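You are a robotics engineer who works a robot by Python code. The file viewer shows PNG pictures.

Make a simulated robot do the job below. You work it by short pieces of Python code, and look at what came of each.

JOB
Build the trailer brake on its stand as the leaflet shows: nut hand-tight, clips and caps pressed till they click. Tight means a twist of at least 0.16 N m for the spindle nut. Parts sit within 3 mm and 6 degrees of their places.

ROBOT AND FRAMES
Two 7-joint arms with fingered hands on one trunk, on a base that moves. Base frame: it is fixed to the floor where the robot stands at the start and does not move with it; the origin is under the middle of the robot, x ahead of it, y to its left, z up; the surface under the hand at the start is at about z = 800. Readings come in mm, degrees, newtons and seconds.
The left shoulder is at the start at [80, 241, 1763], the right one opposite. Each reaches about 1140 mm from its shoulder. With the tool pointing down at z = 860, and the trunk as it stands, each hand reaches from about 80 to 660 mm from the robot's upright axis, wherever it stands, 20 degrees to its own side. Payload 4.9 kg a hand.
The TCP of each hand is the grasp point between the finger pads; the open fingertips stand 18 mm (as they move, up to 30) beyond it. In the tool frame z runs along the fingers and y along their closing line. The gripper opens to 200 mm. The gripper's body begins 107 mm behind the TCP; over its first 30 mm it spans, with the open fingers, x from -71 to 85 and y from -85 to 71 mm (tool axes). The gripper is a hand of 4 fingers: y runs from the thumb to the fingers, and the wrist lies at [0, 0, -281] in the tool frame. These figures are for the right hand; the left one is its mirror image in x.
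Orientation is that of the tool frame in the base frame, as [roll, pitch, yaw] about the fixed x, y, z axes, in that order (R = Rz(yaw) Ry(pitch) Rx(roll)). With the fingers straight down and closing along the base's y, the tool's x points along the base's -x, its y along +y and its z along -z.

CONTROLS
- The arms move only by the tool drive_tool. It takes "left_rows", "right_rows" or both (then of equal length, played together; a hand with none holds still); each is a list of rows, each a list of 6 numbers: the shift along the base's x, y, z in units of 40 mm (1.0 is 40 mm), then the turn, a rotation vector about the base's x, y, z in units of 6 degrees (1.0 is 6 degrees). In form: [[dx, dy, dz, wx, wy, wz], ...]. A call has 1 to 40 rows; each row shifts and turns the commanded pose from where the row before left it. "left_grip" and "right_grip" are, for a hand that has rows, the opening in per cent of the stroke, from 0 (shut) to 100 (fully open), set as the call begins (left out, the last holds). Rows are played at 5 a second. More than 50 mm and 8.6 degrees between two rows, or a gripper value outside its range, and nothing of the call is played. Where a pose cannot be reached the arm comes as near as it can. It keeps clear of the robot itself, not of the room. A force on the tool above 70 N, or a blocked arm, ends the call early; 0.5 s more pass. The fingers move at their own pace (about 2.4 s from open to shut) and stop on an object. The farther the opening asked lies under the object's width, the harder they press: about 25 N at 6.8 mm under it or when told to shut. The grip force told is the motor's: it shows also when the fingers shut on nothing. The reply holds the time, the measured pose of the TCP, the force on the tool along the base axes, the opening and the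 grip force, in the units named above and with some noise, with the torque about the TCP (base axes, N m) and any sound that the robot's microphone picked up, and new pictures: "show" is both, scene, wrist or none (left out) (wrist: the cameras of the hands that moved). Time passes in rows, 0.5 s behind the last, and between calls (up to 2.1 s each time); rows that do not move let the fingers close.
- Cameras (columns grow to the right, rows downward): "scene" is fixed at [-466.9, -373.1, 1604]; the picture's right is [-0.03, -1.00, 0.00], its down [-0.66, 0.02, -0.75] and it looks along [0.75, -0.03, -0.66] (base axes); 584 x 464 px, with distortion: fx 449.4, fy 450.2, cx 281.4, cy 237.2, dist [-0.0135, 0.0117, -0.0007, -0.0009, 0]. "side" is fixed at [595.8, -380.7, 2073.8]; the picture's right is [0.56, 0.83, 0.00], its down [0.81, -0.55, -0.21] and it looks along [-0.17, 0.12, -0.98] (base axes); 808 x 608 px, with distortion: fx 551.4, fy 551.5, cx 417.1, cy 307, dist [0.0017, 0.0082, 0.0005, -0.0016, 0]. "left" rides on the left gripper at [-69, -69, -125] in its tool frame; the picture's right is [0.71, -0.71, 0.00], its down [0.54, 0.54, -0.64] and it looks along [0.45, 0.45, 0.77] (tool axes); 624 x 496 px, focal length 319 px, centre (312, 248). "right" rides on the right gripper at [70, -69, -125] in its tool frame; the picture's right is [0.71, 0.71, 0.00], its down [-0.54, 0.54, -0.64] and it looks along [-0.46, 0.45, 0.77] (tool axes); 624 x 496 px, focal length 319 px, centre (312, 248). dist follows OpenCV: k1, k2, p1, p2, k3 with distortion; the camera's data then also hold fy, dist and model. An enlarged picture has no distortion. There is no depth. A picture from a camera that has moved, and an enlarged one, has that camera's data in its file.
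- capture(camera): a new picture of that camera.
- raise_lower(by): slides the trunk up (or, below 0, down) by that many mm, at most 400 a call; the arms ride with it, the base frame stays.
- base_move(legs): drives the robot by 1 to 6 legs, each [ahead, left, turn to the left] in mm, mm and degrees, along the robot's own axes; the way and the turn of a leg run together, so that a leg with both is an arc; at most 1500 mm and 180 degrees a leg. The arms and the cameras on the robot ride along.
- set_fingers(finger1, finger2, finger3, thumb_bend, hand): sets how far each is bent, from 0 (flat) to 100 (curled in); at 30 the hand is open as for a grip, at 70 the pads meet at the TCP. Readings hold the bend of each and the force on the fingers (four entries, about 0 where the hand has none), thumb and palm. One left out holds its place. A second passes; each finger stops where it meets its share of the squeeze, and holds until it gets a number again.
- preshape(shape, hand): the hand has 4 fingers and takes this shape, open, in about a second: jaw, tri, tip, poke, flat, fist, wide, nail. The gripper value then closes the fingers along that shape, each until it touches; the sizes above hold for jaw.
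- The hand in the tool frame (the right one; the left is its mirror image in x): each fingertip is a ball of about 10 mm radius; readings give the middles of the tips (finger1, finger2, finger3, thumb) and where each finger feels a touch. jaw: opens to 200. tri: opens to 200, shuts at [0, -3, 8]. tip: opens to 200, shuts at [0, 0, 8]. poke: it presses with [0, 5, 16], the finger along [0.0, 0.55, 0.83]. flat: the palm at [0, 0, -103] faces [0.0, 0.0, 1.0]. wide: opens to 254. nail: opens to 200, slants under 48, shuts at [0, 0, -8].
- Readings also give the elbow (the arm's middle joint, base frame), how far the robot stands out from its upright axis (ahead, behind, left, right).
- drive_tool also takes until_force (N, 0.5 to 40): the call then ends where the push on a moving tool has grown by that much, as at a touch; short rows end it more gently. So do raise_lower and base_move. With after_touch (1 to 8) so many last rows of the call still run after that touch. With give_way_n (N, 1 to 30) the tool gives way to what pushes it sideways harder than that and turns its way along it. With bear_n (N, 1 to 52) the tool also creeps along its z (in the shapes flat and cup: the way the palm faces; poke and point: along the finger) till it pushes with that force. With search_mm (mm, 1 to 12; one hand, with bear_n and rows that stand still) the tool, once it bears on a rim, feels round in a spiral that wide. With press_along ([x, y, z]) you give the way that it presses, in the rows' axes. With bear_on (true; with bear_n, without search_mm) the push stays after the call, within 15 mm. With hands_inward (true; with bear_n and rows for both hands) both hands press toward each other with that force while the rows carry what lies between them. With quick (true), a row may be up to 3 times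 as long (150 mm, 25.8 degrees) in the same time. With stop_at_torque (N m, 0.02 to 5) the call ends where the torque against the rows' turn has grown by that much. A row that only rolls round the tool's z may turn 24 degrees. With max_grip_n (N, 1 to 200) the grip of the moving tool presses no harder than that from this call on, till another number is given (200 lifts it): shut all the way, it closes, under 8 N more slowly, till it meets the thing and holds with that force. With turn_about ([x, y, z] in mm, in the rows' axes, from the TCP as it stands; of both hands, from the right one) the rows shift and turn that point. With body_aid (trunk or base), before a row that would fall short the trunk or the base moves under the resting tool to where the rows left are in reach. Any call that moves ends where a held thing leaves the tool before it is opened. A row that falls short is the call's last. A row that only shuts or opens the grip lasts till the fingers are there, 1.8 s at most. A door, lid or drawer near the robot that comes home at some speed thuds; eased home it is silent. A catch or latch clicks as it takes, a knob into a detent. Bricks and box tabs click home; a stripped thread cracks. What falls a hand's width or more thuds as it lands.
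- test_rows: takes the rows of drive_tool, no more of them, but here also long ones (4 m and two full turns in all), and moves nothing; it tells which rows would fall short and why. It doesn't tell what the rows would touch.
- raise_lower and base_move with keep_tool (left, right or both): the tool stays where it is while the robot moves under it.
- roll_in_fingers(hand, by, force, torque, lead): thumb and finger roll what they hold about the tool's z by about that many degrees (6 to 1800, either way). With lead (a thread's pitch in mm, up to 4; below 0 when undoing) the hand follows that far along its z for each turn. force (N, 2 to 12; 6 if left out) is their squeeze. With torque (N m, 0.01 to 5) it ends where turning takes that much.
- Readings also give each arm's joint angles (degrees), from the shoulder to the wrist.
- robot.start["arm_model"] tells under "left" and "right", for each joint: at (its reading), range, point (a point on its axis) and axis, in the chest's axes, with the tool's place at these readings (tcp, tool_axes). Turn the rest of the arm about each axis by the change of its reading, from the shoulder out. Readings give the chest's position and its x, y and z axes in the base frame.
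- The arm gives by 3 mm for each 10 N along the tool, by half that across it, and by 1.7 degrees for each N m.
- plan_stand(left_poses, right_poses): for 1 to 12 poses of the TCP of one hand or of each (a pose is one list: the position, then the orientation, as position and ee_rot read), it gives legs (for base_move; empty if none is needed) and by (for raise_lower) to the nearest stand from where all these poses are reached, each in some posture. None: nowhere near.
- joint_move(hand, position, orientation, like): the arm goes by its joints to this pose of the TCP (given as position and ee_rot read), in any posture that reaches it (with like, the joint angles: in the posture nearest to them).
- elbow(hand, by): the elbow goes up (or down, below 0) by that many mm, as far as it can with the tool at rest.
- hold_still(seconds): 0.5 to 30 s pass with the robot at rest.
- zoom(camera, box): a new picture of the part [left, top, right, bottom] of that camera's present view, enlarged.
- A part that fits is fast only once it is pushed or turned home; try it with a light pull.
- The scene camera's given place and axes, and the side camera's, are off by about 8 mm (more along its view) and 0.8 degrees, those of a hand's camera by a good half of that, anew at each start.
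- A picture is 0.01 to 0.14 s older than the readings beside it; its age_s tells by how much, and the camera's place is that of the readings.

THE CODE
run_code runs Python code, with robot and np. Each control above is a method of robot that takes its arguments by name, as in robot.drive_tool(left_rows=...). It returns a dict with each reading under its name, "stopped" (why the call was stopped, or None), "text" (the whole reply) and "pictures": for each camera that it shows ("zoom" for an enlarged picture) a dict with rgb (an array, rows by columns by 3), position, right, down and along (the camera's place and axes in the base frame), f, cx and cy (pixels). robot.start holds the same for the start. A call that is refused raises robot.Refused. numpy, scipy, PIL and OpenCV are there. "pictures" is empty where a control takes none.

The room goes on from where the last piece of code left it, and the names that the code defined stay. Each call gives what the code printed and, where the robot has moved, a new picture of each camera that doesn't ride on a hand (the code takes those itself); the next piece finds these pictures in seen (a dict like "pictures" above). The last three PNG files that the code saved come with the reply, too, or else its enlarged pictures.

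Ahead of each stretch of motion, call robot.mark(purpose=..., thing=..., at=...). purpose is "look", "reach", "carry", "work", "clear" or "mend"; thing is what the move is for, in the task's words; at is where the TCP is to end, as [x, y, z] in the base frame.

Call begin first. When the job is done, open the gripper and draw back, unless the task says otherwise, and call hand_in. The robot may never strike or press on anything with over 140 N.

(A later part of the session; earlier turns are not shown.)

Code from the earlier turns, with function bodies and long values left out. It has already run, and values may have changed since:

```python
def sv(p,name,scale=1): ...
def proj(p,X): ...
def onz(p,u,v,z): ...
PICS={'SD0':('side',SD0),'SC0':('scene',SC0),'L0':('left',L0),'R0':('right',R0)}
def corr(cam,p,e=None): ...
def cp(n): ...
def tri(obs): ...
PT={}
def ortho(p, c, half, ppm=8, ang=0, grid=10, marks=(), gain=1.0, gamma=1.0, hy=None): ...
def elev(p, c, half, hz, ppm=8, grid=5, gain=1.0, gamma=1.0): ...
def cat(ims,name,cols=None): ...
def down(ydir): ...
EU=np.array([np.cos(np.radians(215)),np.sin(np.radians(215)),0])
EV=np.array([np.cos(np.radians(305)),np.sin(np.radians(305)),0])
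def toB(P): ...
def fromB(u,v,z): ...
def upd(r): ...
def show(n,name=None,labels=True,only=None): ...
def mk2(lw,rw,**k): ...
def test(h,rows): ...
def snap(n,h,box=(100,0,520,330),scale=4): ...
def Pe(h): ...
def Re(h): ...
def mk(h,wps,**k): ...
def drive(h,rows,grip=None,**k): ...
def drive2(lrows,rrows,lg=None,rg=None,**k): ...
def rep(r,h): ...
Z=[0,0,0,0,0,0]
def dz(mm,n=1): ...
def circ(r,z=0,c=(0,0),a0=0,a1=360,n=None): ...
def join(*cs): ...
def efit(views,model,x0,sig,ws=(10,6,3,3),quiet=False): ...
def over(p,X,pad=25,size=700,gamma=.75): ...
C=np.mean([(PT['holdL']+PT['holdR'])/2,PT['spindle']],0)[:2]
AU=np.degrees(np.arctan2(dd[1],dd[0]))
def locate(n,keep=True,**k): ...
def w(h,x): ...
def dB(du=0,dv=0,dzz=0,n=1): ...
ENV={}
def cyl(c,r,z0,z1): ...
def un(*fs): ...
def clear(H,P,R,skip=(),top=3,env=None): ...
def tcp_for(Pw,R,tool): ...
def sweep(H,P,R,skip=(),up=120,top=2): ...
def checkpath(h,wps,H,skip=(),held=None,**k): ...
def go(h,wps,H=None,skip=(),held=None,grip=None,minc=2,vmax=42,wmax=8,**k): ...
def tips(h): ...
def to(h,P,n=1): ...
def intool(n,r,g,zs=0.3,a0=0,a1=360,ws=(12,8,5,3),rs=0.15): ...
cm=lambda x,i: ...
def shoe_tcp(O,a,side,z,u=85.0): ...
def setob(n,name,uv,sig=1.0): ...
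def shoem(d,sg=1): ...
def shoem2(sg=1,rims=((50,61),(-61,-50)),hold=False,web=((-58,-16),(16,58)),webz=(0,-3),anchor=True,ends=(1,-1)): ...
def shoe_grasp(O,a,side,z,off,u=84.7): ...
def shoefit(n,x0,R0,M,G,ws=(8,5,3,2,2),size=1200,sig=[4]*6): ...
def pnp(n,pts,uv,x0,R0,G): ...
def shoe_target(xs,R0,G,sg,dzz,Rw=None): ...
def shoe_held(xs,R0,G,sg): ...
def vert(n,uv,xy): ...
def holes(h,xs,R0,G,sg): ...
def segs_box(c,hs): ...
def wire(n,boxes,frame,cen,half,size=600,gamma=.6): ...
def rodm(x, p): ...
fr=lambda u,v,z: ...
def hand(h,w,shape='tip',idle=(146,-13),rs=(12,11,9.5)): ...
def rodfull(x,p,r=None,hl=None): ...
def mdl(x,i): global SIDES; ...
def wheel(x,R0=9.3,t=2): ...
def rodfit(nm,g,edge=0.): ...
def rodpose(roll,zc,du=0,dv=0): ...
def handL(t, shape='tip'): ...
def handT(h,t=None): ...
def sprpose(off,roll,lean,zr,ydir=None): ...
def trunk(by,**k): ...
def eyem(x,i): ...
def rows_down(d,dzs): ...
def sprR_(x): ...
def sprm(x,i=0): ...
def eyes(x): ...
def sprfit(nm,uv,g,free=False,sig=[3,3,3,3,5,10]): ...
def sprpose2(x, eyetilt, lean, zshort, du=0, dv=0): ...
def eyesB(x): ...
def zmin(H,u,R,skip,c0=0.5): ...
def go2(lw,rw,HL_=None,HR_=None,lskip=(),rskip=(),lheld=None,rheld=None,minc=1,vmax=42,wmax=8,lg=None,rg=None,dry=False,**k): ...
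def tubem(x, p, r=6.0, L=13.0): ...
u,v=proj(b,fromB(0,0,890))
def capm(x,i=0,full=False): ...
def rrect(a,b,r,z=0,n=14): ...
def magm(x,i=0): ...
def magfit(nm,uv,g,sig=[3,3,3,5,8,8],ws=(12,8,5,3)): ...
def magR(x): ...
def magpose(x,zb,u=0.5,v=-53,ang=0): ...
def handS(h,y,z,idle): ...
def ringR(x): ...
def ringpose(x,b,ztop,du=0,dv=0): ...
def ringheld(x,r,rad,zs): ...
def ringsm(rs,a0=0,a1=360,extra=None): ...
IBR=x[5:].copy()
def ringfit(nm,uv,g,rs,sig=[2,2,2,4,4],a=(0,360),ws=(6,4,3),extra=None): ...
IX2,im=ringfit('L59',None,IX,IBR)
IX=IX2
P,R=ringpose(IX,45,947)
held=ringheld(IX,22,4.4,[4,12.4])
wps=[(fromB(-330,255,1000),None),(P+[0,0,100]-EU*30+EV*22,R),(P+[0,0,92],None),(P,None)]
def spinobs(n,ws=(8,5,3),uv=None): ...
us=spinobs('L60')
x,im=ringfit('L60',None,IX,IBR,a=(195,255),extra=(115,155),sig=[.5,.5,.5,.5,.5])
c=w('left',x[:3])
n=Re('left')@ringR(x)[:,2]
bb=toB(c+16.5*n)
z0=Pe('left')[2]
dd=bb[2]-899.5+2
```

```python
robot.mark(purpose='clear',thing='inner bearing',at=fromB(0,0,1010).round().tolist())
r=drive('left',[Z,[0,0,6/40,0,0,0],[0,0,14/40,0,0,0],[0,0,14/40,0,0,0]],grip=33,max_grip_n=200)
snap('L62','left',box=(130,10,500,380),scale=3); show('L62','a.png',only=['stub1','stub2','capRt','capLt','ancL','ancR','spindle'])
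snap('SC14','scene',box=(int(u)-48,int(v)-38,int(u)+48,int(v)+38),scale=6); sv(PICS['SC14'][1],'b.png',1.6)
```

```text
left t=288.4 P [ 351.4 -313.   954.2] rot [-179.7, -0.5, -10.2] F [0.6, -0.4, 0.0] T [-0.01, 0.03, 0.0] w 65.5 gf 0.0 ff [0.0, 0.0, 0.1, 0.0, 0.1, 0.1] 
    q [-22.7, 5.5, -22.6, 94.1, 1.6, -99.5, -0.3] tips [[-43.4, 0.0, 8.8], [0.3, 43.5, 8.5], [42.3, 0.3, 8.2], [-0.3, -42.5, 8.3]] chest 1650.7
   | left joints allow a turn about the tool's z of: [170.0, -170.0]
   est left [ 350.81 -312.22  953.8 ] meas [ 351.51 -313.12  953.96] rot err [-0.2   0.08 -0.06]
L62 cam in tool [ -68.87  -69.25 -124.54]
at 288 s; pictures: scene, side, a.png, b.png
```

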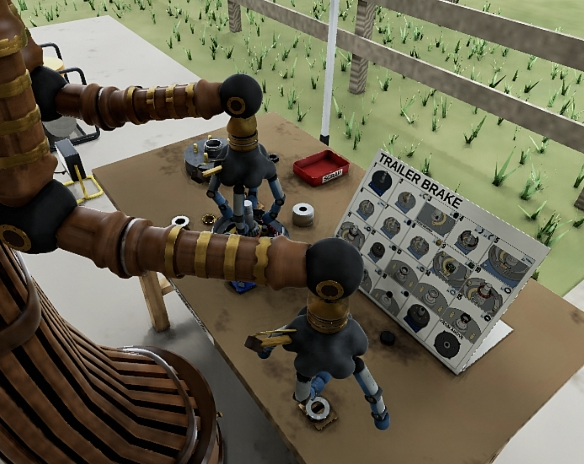

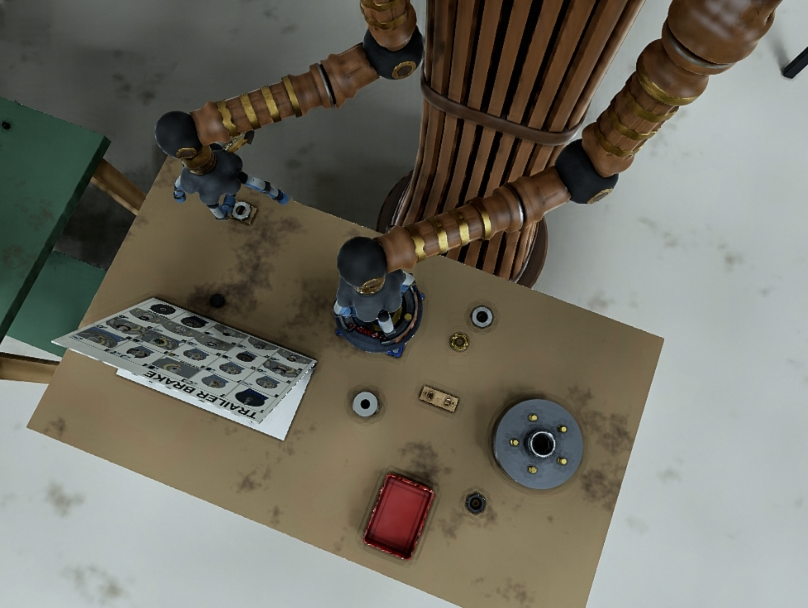

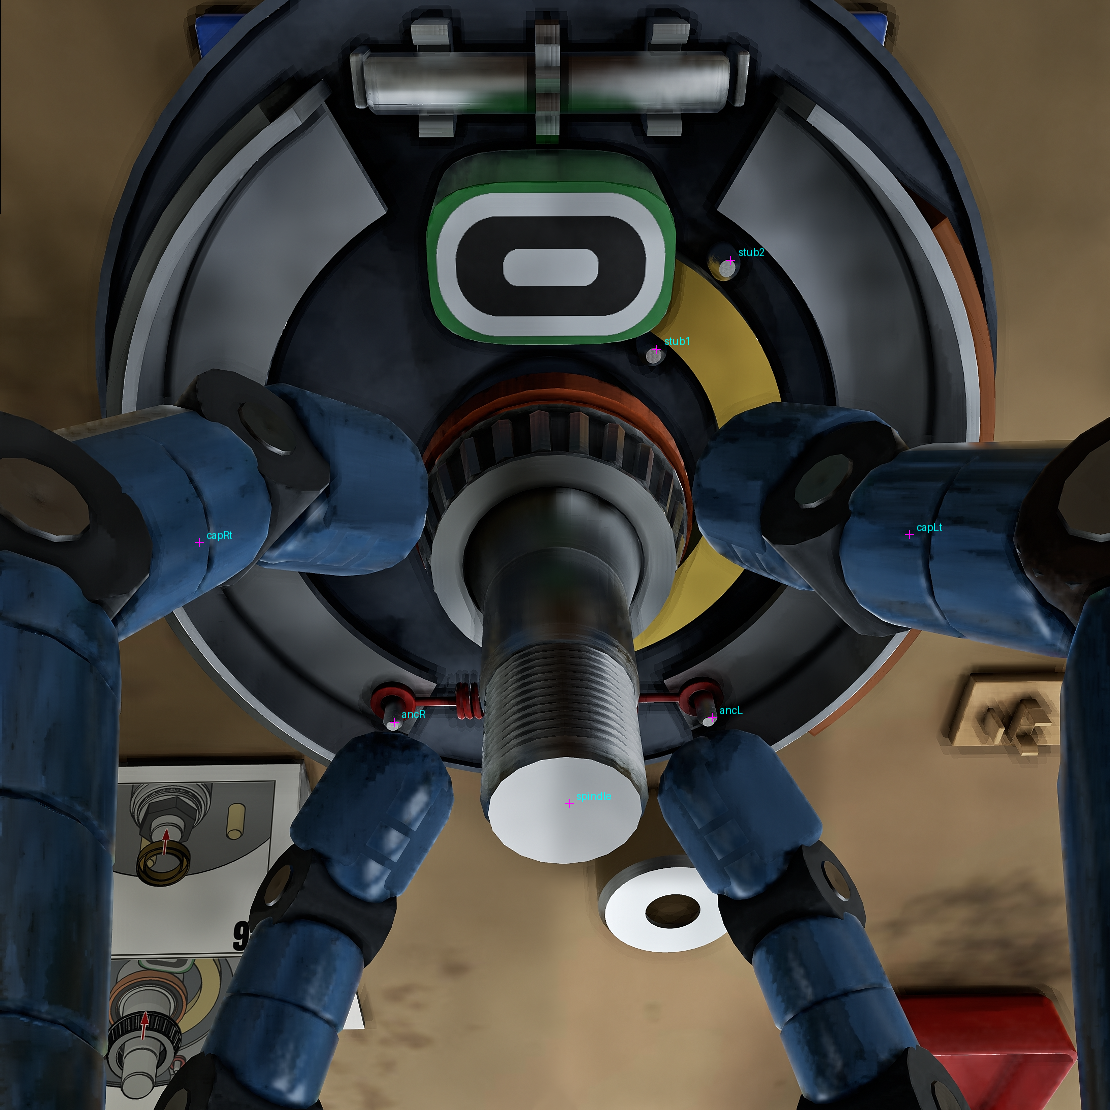

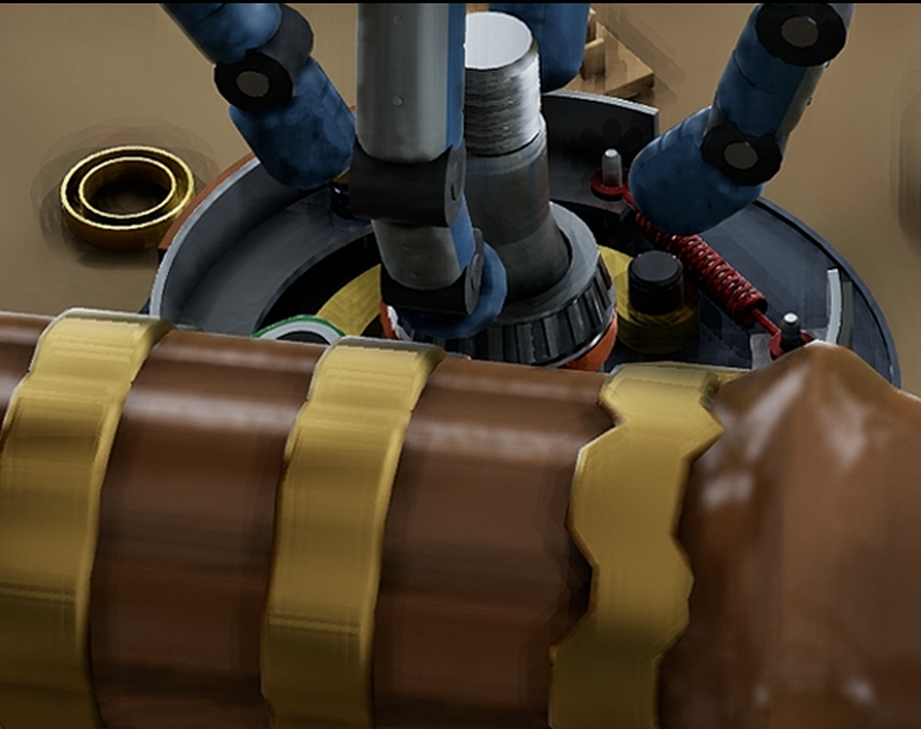

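```python
import inspect
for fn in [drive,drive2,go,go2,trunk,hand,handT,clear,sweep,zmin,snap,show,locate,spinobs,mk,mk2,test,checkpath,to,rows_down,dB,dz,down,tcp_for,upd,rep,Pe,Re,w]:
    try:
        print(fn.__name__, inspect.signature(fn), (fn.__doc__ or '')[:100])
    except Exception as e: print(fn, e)
print(list(ENV.keys()) if isinstance(ENV,dict) else type(ENV))
print({k:np.round(v,1).tolist() for k,v in PT.items()})
r=robot.capture(camera='scene'); r2=robot.capture(camera='side')
from PIL import Image
Image.fromarray(r['pictures']['scene']['rgb']).resize((1168,928)).save('a.png')
Image.fromarray(r2['pictures']['side']['rgb']).save('b.png')
```

```text
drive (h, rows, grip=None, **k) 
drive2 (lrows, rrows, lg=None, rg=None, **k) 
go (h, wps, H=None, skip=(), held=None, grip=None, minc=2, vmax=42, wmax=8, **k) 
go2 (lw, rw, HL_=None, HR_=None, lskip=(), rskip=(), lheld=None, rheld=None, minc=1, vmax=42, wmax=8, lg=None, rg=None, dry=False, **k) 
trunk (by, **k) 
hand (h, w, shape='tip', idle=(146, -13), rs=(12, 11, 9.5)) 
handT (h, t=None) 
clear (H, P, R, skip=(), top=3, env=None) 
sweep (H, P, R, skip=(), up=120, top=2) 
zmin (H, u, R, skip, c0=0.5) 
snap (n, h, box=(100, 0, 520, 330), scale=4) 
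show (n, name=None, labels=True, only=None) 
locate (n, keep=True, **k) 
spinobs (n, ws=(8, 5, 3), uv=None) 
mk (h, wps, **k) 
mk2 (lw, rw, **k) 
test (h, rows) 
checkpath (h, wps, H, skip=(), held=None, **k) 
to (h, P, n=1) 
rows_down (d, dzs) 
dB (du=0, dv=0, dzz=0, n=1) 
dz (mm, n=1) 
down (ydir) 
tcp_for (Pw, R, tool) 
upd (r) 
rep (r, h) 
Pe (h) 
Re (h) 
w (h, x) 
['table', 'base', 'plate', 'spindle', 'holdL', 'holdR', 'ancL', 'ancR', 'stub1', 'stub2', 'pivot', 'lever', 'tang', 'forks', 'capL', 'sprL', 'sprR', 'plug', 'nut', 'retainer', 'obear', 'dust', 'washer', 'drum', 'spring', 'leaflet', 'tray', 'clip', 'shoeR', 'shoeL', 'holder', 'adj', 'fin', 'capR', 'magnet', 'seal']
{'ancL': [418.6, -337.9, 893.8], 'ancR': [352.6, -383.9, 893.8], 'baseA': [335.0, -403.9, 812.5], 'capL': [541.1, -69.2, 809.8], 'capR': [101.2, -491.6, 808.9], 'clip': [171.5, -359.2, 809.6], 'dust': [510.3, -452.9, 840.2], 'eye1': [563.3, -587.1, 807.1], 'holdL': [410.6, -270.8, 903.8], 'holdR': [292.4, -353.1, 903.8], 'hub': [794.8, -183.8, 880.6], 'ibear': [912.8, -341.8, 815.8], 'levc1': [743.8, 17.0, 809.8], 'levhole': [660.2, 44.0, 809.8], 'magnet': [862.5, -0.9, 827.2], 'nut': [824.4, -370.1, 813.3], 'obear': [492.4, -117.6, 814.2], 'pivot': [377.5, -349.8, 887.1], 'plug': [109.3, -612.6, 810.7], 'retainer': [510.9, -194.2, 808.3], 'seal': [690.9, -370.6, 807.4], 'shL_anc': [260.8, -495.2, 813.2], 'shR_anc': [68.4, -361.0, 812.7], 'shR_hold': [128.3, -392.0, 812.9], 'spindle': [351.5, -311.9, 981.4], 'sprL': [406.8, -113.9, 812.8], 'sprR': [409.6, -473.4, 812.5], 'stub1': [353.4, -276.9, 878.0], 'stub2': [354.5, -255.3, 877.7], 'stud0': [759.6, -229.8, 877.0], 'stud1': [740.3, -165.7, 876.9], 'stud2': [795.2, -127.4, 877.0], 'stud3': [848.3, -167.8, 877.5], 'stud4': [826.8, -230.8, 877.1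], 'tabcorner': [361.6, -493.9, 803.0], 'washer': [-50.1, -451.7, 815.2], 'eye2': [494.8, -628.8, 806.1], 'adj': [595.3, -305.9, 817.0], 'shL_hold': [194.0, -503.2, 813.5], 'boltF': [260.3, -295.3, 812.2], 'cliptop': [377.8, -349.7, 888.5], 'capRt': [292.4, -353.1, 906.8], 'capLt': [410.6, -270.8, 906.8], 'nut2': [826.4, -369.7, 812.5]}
at 288 s; pictures: a.png, b.png
```

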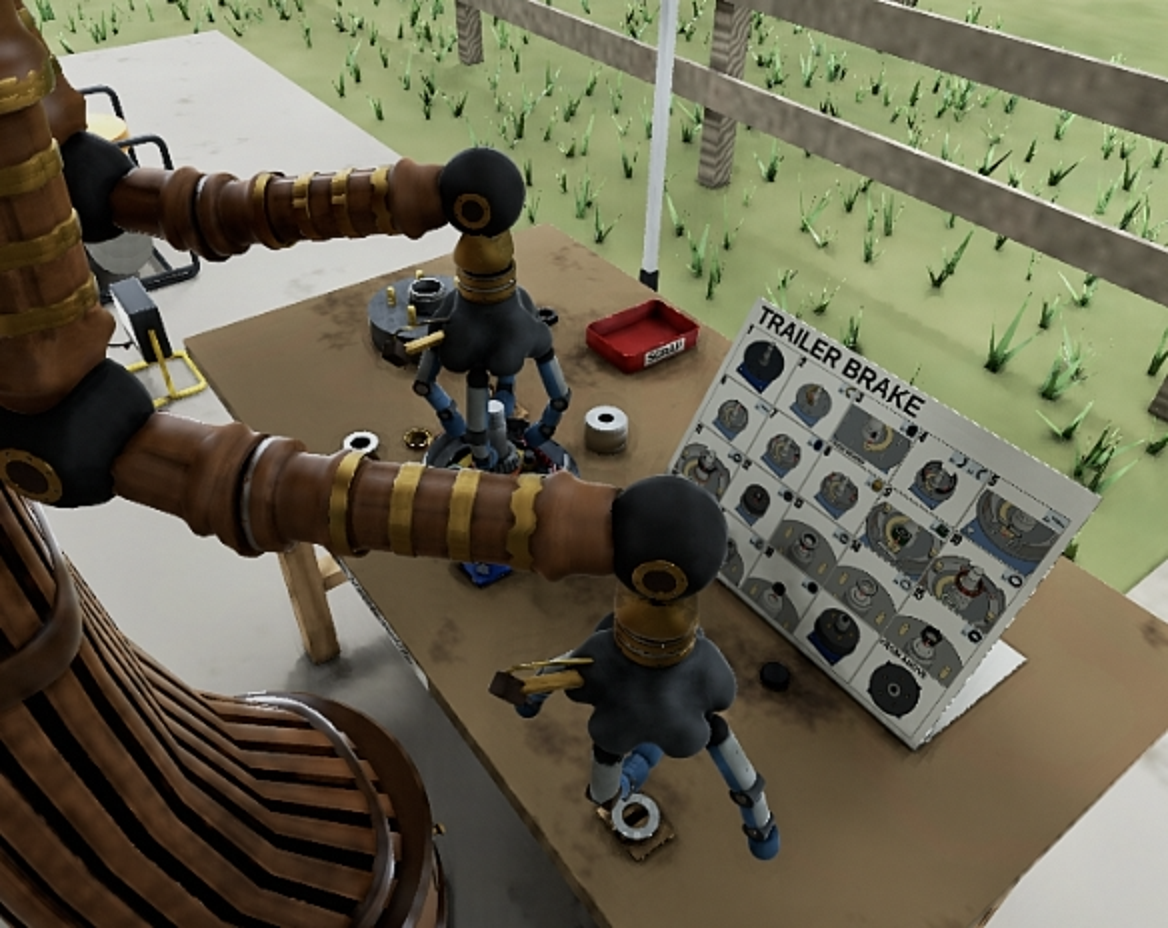

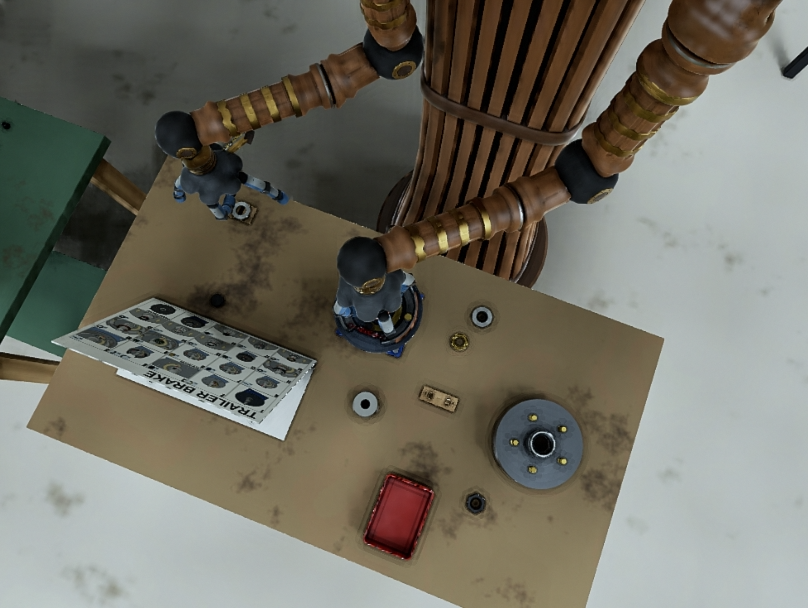

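```python
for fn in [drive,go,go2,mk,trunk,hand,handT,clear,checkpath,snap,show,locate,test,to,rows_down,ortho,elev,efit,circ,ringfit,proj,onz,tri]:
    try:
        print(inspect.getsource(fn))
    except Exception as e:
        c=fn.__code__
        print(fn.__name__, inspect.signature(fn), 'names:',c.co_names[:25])
print(ENV['drum'], ENV['spindle'], ENV['seal'])
z1=robot.zoom(camera='side',box=[480,385,600,505])
z2=robot.zoom(camera='scene',box=[170,120,250,190])
z3=robot.zoom(camera='scene',box=[335,220,520,380])
Image.fromarray(z1['pictures']['zoom']['rgb']).save('a.png')
Image.fromarray(z2['pictures']['zoom']['rgb']).save('b.png')
Image.fromarray(z3['pictures']['zoom']['rgb']).save('c.png')
```

```text
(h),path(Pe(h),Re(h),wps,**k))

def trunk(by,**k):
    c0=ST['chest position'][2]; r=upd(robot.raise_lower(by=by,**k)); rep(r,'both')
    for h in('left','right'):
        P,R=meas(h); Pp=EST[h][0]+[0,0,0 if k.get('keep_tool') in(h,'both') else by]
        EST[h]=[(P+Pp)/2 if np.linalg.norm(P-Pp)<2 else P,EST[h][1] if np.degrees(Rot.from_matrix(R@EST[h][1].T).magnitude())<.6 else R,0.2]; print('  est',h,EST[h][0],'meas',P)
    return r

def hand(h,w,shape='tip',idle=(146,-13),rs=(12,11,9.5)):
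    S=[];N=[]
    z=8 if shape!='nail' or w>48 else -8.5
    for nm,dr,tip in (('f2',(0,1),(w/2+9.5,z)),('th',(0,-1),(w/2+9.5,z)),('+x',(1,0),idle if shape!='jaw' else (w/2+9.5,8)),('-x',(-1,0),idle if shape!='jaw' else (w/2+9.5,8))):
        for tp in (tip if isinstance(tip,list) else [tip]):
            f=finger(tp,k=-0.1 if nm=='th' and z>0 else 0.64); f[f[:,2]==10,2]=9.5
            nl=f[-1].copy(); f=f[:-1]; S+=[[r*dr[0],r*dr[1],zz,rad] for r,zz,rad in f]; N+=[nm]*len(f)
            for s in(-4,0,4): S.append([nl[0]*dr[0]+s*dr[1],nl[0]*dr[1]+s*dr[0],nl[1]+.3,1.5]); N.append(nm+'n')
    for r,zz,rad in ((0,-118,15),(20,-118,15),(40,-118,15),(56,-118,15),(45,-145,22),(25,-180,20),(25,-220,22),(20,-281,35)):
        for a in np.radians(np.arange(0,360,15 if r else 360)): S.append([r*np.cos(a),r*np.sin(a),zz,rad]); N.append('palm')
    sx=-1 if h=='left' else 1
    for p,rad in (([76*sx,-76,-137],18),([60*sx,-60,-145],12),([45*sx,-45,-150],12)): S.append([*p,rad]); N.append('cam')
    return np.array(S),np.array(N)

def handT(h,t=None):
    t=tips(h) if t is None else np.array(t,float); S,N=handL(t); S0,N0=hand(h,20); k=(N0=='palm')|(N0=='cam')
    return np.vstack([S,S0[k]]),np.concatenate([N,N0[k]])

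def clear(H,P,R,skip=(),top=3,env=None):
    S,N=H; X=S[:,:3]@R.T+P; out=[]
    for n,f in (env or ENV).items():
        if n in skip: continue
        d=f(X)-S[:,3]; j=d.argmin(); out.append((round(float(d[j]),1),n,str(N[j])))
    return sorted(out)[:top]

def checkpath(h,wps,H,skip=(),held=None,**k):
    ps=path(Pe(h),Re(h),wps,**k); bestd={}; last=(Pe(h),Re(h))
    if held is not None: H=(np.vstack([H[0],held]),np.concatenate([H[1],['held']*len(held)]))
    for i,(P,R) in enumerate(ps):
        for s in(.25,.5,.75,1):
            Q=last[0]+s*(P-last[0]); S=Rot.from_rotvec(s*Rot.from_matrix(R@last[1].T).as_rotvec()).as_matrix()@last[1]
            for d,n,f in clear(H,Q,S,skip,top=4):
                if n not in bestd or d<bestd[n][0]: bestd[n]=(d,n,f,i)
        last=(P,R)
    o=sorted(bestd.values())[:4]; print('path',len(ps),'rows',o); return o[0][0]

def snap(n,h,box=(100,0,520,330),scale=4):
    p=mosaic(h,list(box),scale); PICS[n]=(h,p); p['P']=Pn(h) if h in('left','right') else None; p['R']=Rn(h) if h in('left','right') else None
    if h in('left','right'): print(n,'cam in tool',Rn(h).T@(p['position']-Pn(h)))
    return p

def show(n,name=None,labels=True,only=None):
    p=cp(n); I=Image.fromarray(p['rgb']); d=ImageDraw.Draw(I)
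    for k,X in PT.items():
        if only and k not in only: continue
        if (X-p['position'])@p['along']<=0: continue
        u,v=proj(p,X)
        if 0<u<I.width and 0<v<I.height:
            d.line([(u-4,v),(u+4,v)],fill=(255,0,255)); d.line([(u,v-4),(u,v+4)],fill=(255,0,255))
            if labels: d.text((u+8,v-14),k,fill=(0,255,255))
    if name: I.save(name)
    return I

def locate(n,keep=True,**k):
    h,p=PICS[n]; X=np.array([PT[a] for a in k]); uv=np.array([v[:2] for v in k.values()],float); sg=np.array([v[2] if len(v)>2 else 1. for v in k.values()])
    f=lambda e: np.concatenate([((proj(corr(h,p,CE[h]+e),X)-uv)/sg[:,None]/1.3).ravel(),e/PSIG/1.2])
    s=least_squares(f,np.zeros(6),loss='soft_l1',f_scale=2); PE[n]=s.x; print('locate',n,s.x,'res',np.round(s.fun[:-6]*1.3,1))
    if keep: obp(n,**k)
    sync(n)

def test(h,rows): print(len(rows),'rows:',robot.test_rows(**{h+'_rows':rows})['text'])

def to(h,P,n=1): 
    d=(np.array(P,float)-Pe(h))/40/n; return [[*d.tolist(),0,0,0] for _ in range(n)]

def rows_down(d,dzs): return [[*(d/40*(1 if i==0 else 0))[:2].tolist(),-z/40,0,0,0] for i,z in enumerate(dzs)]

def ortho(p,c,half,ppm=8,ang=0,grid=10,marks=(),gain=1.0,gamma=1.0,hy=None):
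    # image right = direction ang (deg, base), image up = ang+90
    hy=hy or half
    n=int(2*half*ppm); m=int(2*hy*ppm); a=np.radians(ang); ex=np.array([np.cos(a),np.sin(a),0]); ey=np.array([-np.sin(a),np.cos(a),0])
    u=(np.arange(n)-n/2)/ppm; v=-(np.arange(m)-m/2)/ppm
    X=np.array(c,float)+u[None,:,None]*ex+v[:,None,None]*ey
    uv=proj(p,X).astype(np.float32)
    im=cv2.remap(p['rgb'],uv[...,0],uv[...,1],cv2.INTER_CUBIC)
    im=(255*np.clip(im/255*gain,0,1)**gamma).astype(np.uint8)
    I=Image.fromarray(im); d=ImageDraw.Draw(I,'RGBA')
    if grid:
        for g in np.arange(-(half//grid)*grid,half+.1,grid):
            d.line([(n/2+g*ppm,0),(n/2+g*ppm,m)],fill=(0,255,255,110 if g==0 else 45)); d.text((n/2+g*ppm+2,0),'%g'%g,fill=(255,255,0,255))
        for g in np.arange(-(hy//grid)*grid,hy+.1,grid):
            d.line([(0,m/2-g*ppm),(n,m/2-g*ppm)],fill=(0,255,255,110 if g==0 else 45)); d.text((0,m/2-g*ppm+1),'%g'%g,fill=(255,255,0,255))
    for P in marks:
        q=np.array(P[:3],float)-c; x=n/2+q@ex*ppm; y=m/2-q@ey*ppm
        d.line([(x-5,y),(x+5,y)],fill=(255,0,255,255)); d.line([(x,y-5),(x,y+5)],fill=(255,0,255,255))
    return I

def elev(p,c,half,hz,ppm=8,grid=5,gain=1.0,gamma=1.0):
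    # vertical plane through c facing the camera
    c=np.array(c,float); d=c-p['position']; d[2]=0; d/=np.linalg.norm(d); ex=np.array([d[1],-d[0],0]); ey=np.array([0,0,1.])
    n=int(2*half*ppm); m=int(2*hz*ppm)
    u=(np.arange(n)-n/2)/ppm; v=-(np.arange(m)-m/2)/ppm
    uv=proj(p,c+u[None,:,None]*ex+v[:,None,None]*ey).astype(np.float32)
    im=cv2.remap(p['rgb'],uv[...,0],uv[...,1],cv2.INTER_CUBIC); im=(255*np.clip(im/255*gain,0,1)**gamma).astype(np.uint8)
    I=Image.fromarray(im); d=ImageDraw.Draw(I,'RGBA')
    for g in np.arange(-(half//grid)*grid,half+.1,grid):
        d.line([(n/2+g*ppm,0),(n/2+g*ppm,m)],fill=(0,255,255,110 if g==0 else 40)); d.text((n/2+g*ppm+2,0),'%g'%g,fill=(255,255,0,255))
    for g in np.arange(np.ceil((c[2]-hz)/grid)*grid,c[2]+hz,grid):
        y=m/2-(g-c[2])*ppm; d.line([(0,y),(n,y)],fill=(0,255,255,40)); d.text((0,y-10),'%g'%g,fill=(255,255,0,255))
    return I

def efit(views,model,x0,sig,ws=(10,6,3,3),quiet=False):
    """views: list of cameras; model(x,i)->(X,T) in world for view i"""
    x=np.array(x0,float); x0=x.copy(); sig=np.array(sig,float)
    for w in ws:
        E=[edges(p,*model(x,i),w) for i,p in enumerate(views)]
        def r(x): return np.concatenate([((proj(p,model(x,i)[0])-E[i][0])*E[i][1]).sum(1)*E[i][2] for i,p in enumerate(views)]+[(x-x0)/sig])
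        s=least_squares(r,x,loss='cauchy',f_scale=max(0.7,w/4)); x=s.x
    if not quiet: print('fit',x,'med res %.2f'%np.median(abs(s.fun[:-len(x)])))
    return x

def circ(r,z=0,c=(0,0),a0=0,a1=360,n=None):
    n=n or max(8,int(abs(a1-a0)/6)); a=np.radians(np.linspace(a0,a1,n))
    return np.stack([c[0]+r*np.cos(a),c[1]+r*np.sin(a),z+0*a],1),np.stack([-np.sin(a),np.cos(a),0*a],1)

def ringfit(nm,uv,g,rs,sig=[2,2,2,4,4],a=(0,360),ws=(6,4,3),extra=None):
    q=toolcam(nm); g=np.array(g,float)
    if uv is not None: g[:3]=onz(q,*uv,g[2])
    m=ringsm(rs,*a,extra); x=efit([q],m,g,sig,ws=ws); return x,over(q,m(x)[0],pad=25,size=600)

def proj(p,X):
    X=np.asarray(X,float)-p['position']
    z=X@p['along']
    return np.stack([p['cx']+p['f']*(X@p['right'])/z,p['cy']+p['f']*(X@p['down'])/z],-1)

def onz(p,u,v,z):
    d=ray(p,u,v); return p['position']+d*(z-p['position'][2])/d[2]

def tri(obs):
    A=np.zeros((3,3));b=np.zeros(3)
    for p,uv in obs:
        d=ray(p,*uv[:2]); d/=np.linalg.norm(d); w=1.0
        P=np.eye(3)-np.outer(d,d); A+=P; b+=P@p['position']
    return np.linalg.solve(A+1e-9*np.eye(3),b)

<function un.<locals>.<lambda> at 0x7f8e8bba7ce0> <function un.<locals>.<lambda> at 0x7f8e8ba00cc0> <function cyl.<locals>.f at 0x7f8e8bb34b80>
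at 288 s; pictures: a.png, b.png, c.png
```

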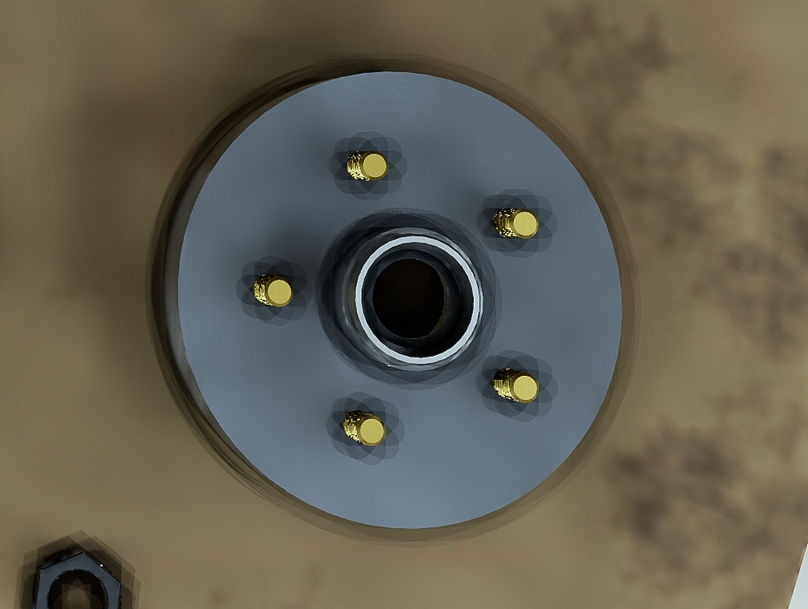

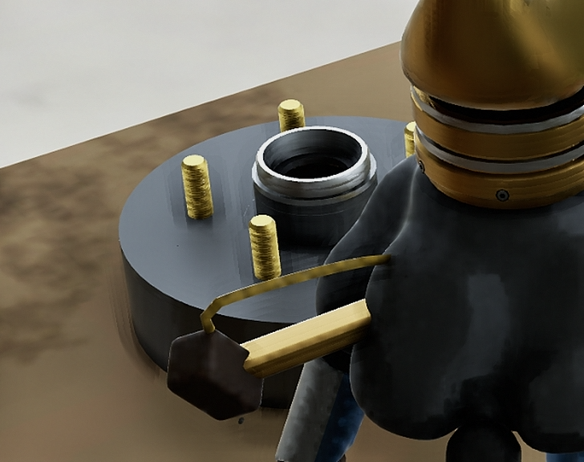

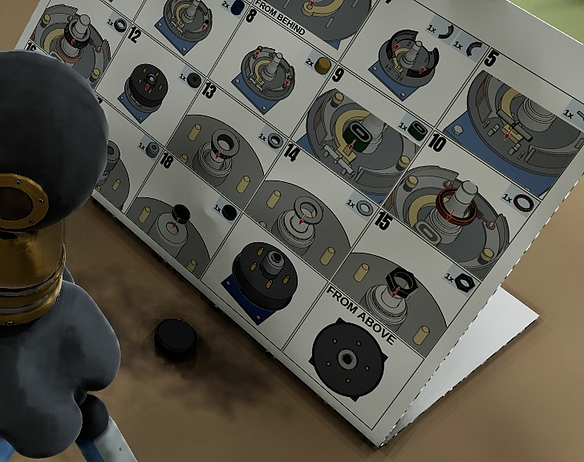

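```python
snap('SC15','scene',(170,120,250,190),6); snap('SD6','side',(480,385,600,505),6)
a=elev(cp('SC15'),[*PT['hub'][:2],870],70,35,ppm=7,gain=1.5,gamma=.7)
b=ortho(cp('SD6'),PT['hub'],45,ppm=8,ang=AU,gain=1.3,gamma=.7)
cat([a,b],'a.png')
```

```text
at 288 s; pictures: a.png
```

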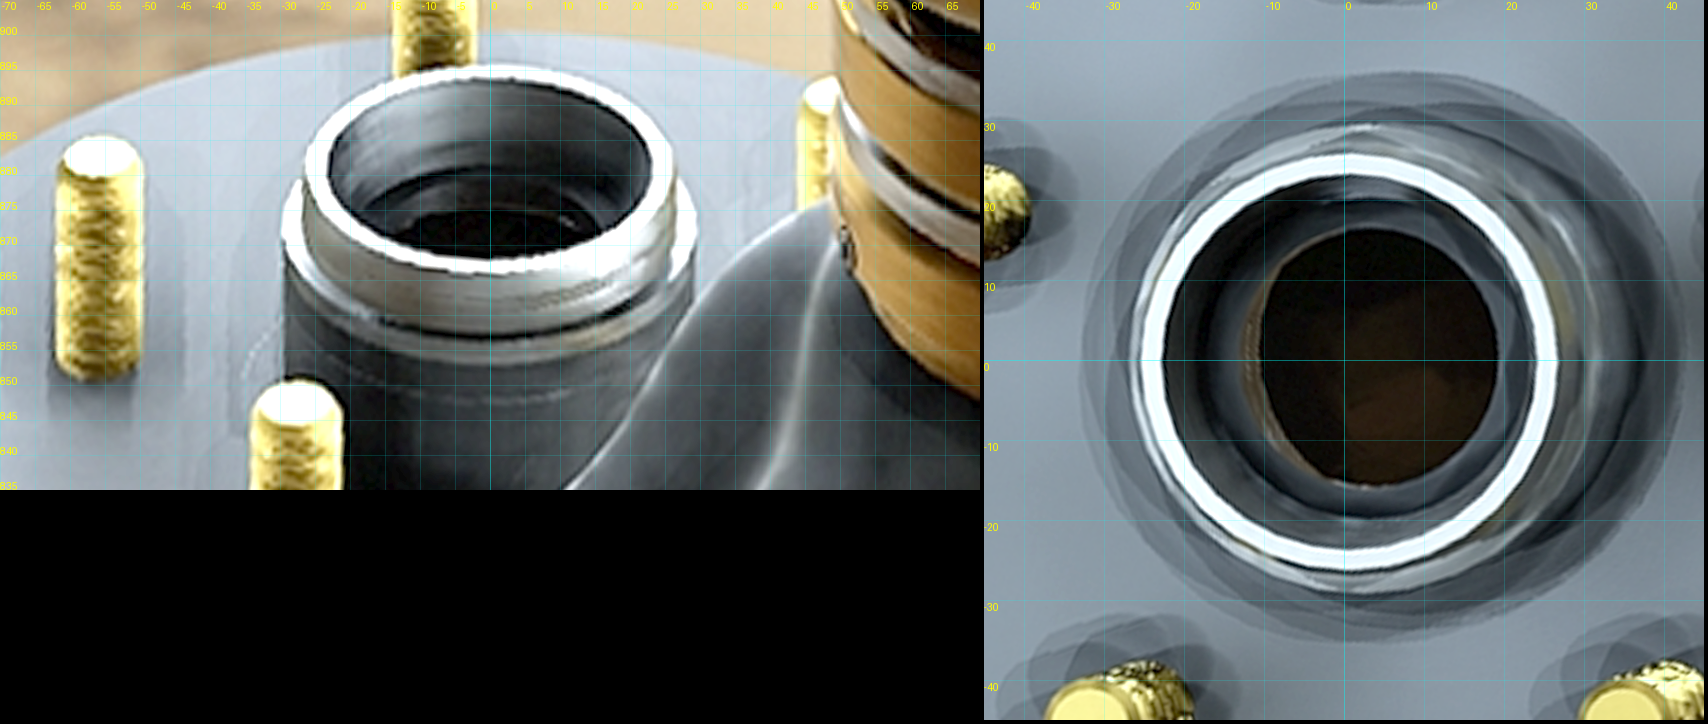

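```python
h=PT['hub']
def drumm(x,i=0):
    return join(circ(x[2],x[3],x[:2],a0=(0 if i==0 else -60),a1=(360 if i==0 else 140),n=70),circ(x[4],x[5],x[:2],n=50))
xd=efit([cp('SD6'),cp('SC15')],drumm,[h[0],h[1],97,849,26.3,881],[3,3,3,4,1,3],ws=(8,5,3))
cat([over(cp('SD6'),drumm(xd,0)[0]),over(cp('SC15'),drumm(xd,1)[0])],'a.png')
snap('R56','right',(150,60,470,330),4)
show('R56','b.png',only=['washer'])
print(tips('right'),Pe('right'))
```

```text
fit [ 793.99 -184.16   95.33  848.57   25.85  882.08] med res 0.17
R56 cam in tool [  70.21  -68.09 -125.2 ]
[[ 115.5    0.1    6.7]
 [   0.     8.2   -9.3]
 [-114.7   -0.4    5.2]
 [   0.4   -5.2   -8.7]] [ -48.49 -450.12  897.2 ]
at 288 s; pictures: a.png, b.png
```

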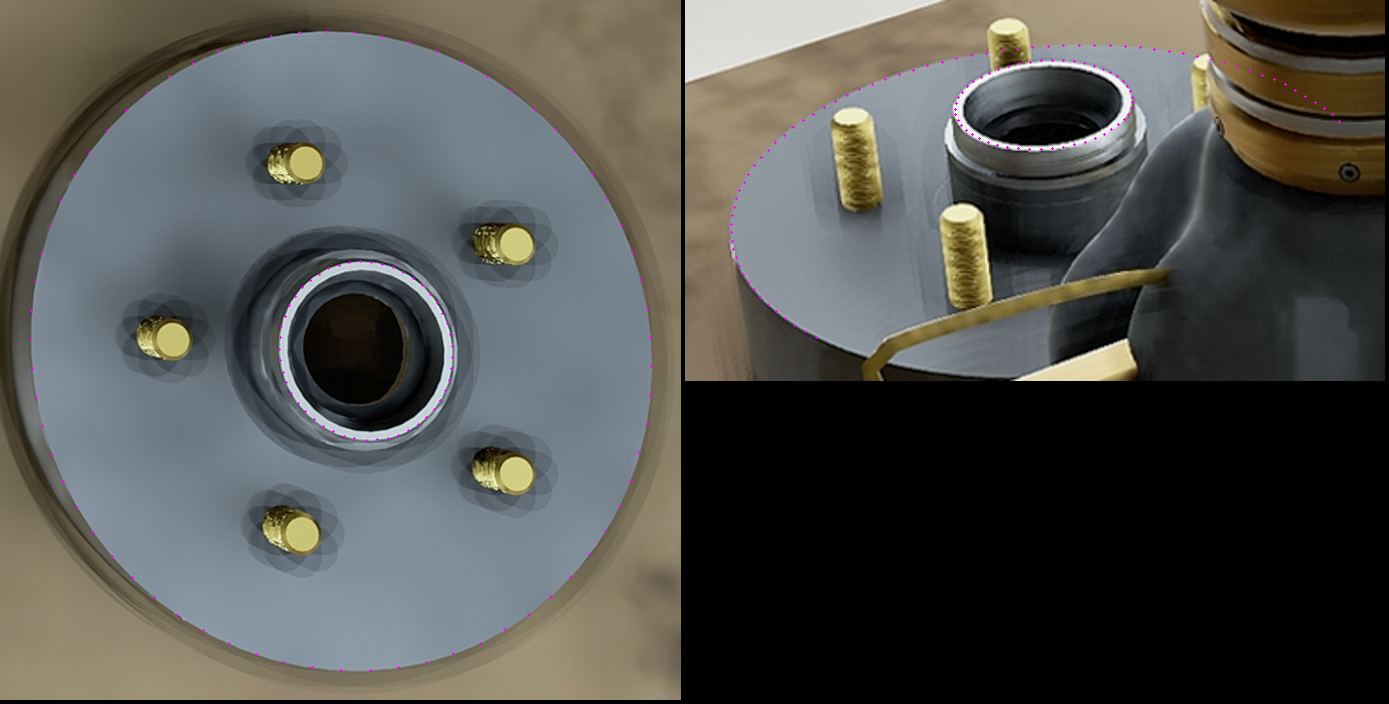

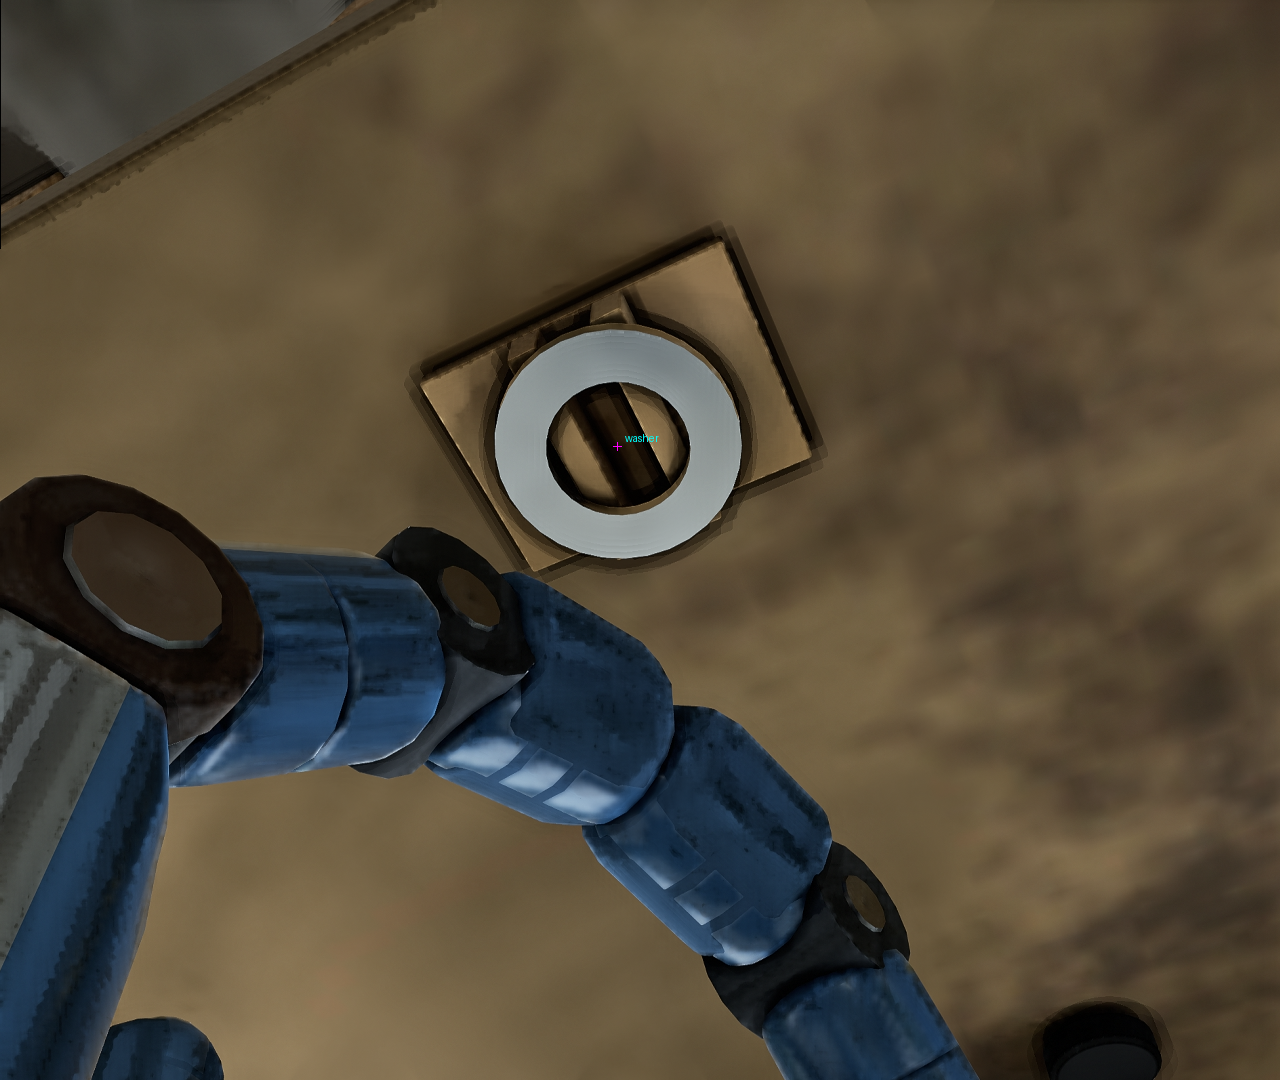

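```python
PT['hub']=np.array([xd[0],xd[1],882.0])
pw=PT['washer']
sc=robot.capture(camera='scene')['pictures']['scene']; sd=robot.capture(camera='side')['pictures']['side']
u1,v1=proj(corr('scene',sc),pw); u2,v2=proj(corr('side',sd),pw)
snap('SC16','scene',(int(u1-40),int(v1-35),int(u1+40),int(v1+35)),6); snap('SD7','side',(int(u2-35),int(v2-35),int(u2+35),int(v2+35)),6)
wm=lambda x,i: join(circ(x[3],x[2],x[:2],n=60),circ(x[4],x[2],x[:2],n=40))
xw=efit([cp('R56'),cp('SC16')],wm,[*pw,22,12.75],[3,3,3,1,1],ws=(6,4,3))
cat([over(cp('R56'),wm(xw,0)[0],pad=90,size=600),over(cp('SC16'),wm(xw,0)[0],pad=70,size=600),over(cp('SD7'),wm(xw,0)[0],pad=70,size=600)],'a.png')
cat([ortho(cp('R56'),[*xw[:2],803],45,ppm=7,ang=AU-180,gain=1.5,gamma=.7),ortho(cp('SC16'),[*xw[:2],803],45,ppm=7,ang=AU-180,gain=1.3,gamma=.7),elev(cp('SC16'),xw[:3],45,40,ppm=7,gain=1.3,gamma=.7)],'b.png')
print(toB(xw[:3]))
```

```text
fit [ -50.03 -452.15  815.74   22.02   12.78] med res 0.37
[ 409.6  -114.49  815.74]
at 288 s; pictures: a.png, b.png
```

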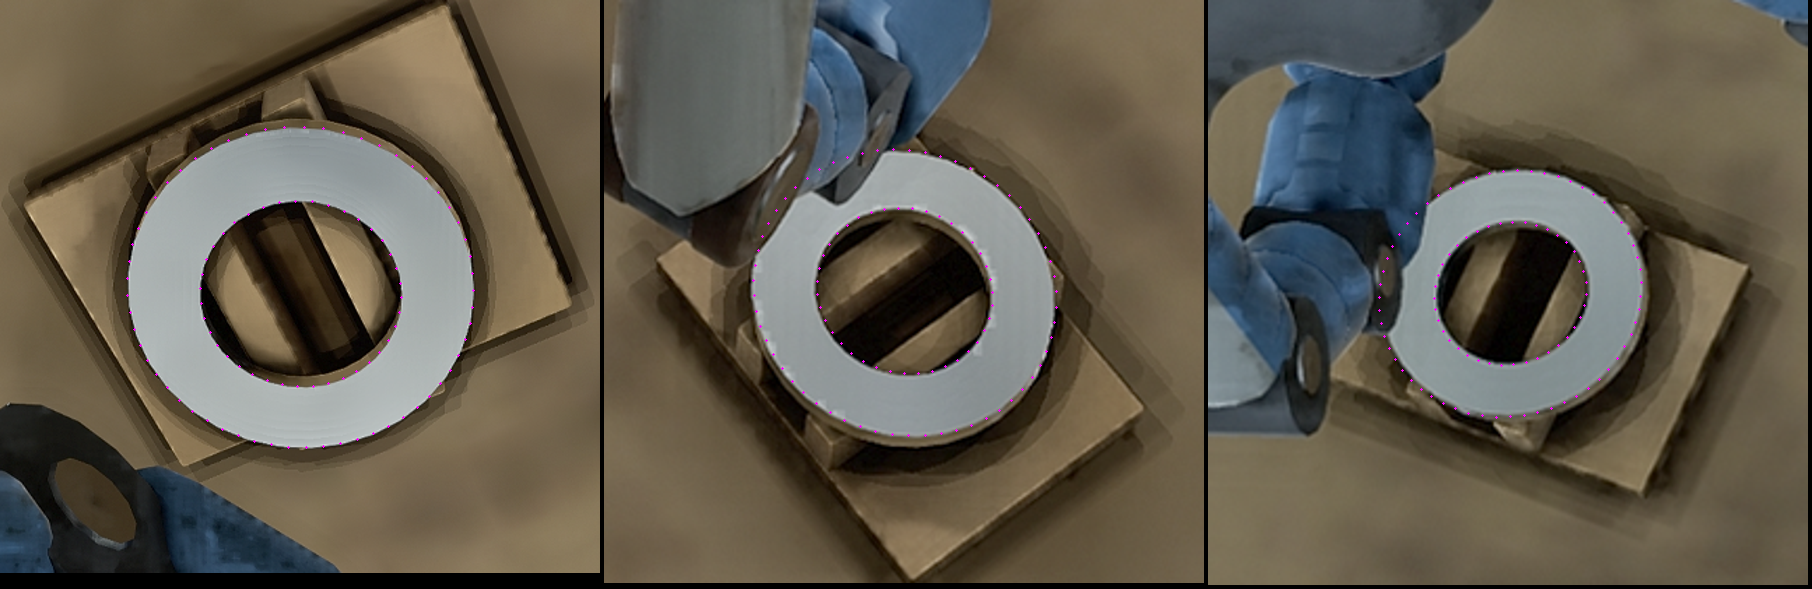

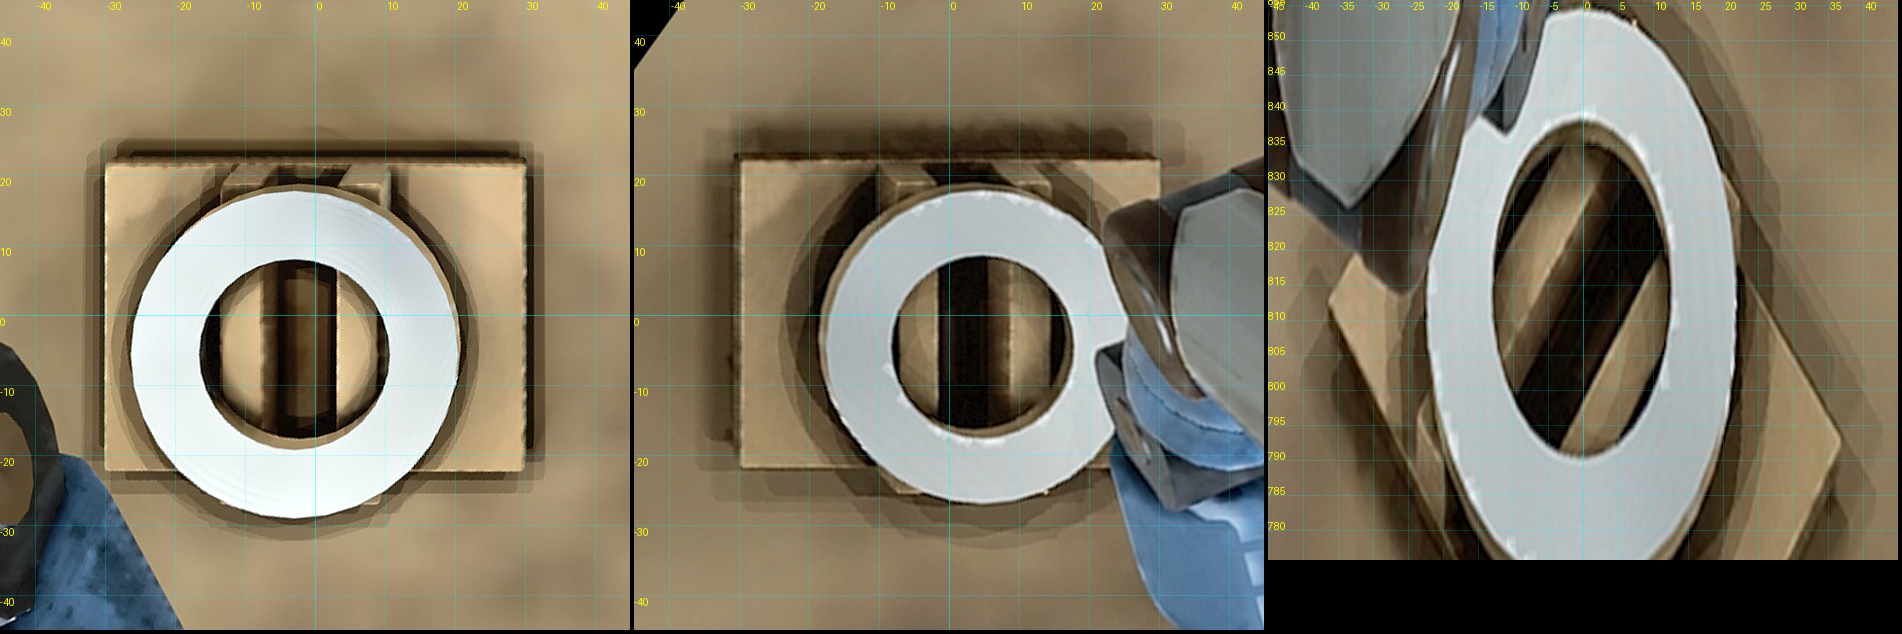

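```python
PT['washer']=xw[:3].copy()
ENV['ibear']=cyl(C,30,899,916)
ENV['drum']=un(cyl(PT['hub'],95.4,799,848.6),cyl(PT['hub'],29.5,848,882),*[cyl(PT['stud%d'%i],6,848,877.5) for i in range(5)])
lw=[(np.array([*Pe('left')[:2],1030.]),None),(fromB(-120,40,1025),None),(np.array([*PT['hub'][:2],935.]),down(AU+45)),(np.array([*PT['hub'][:2],878.]),None)]
rw=[(np.array([*xw[:2],845.]),down(AU+90))]
for ww in (66,130,200): checkpath('left',lw[:2] if ww<200 else lw,hand('left',ww,'jaw'),skip=('ibear','spindle') if ww==66 else ())
go2(lw,rw,hand('left',200,'jaw'),hand('right',56,'jaw'),dry=True)
print(tips('left'))
```

```text
path 7 rows [(31.4, 'magnet', '-xn', 0), (38.6, 'seal', 'f2n', 0), (48.2, 'capR', 'f2n', 0), (49.3, 'capL', 'thn', 0)]
path 7 rows [(30.8, 'spindle', '-xn', 4), (35.2, 'shoeR', '-xn', 0), (36.8, 'shoeL', '+xn', 0), (42.4, 'magnet', '-xn', 0)]
path 17 rows [(16.1, 'drum', 'f2', 16), (40.9, 'spindle', '-x', 5), (42.1, 'shoeR', 'f2', 0), (43.6, 'shoeL', '+x', 0)]
path 17 rows [(16.1, 'drum', 'f2', 16), (40.9, 'spindle', '-x', 5), (42.1, 'shoeR', 'f2', 0), (43.6, 'shoeL', '+x', 0)]
path 5 rows [(11.4, 'washer', '+xn', 4), (25.2, 'table', 'f2n', 4), (146.9, 'plug', 'f2', 4), (198.4, 'leaflet', 'f2', 4)]
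hands apart 244 17 rows every row is in reach
[[-43.4   0.    8.8]
 [  0.3  43.5   8.5]
 [ 42.3   0.3   8.2]
 [ -0.3 -42.5   8.3]]
at 288 s; pictures: scene, side
```

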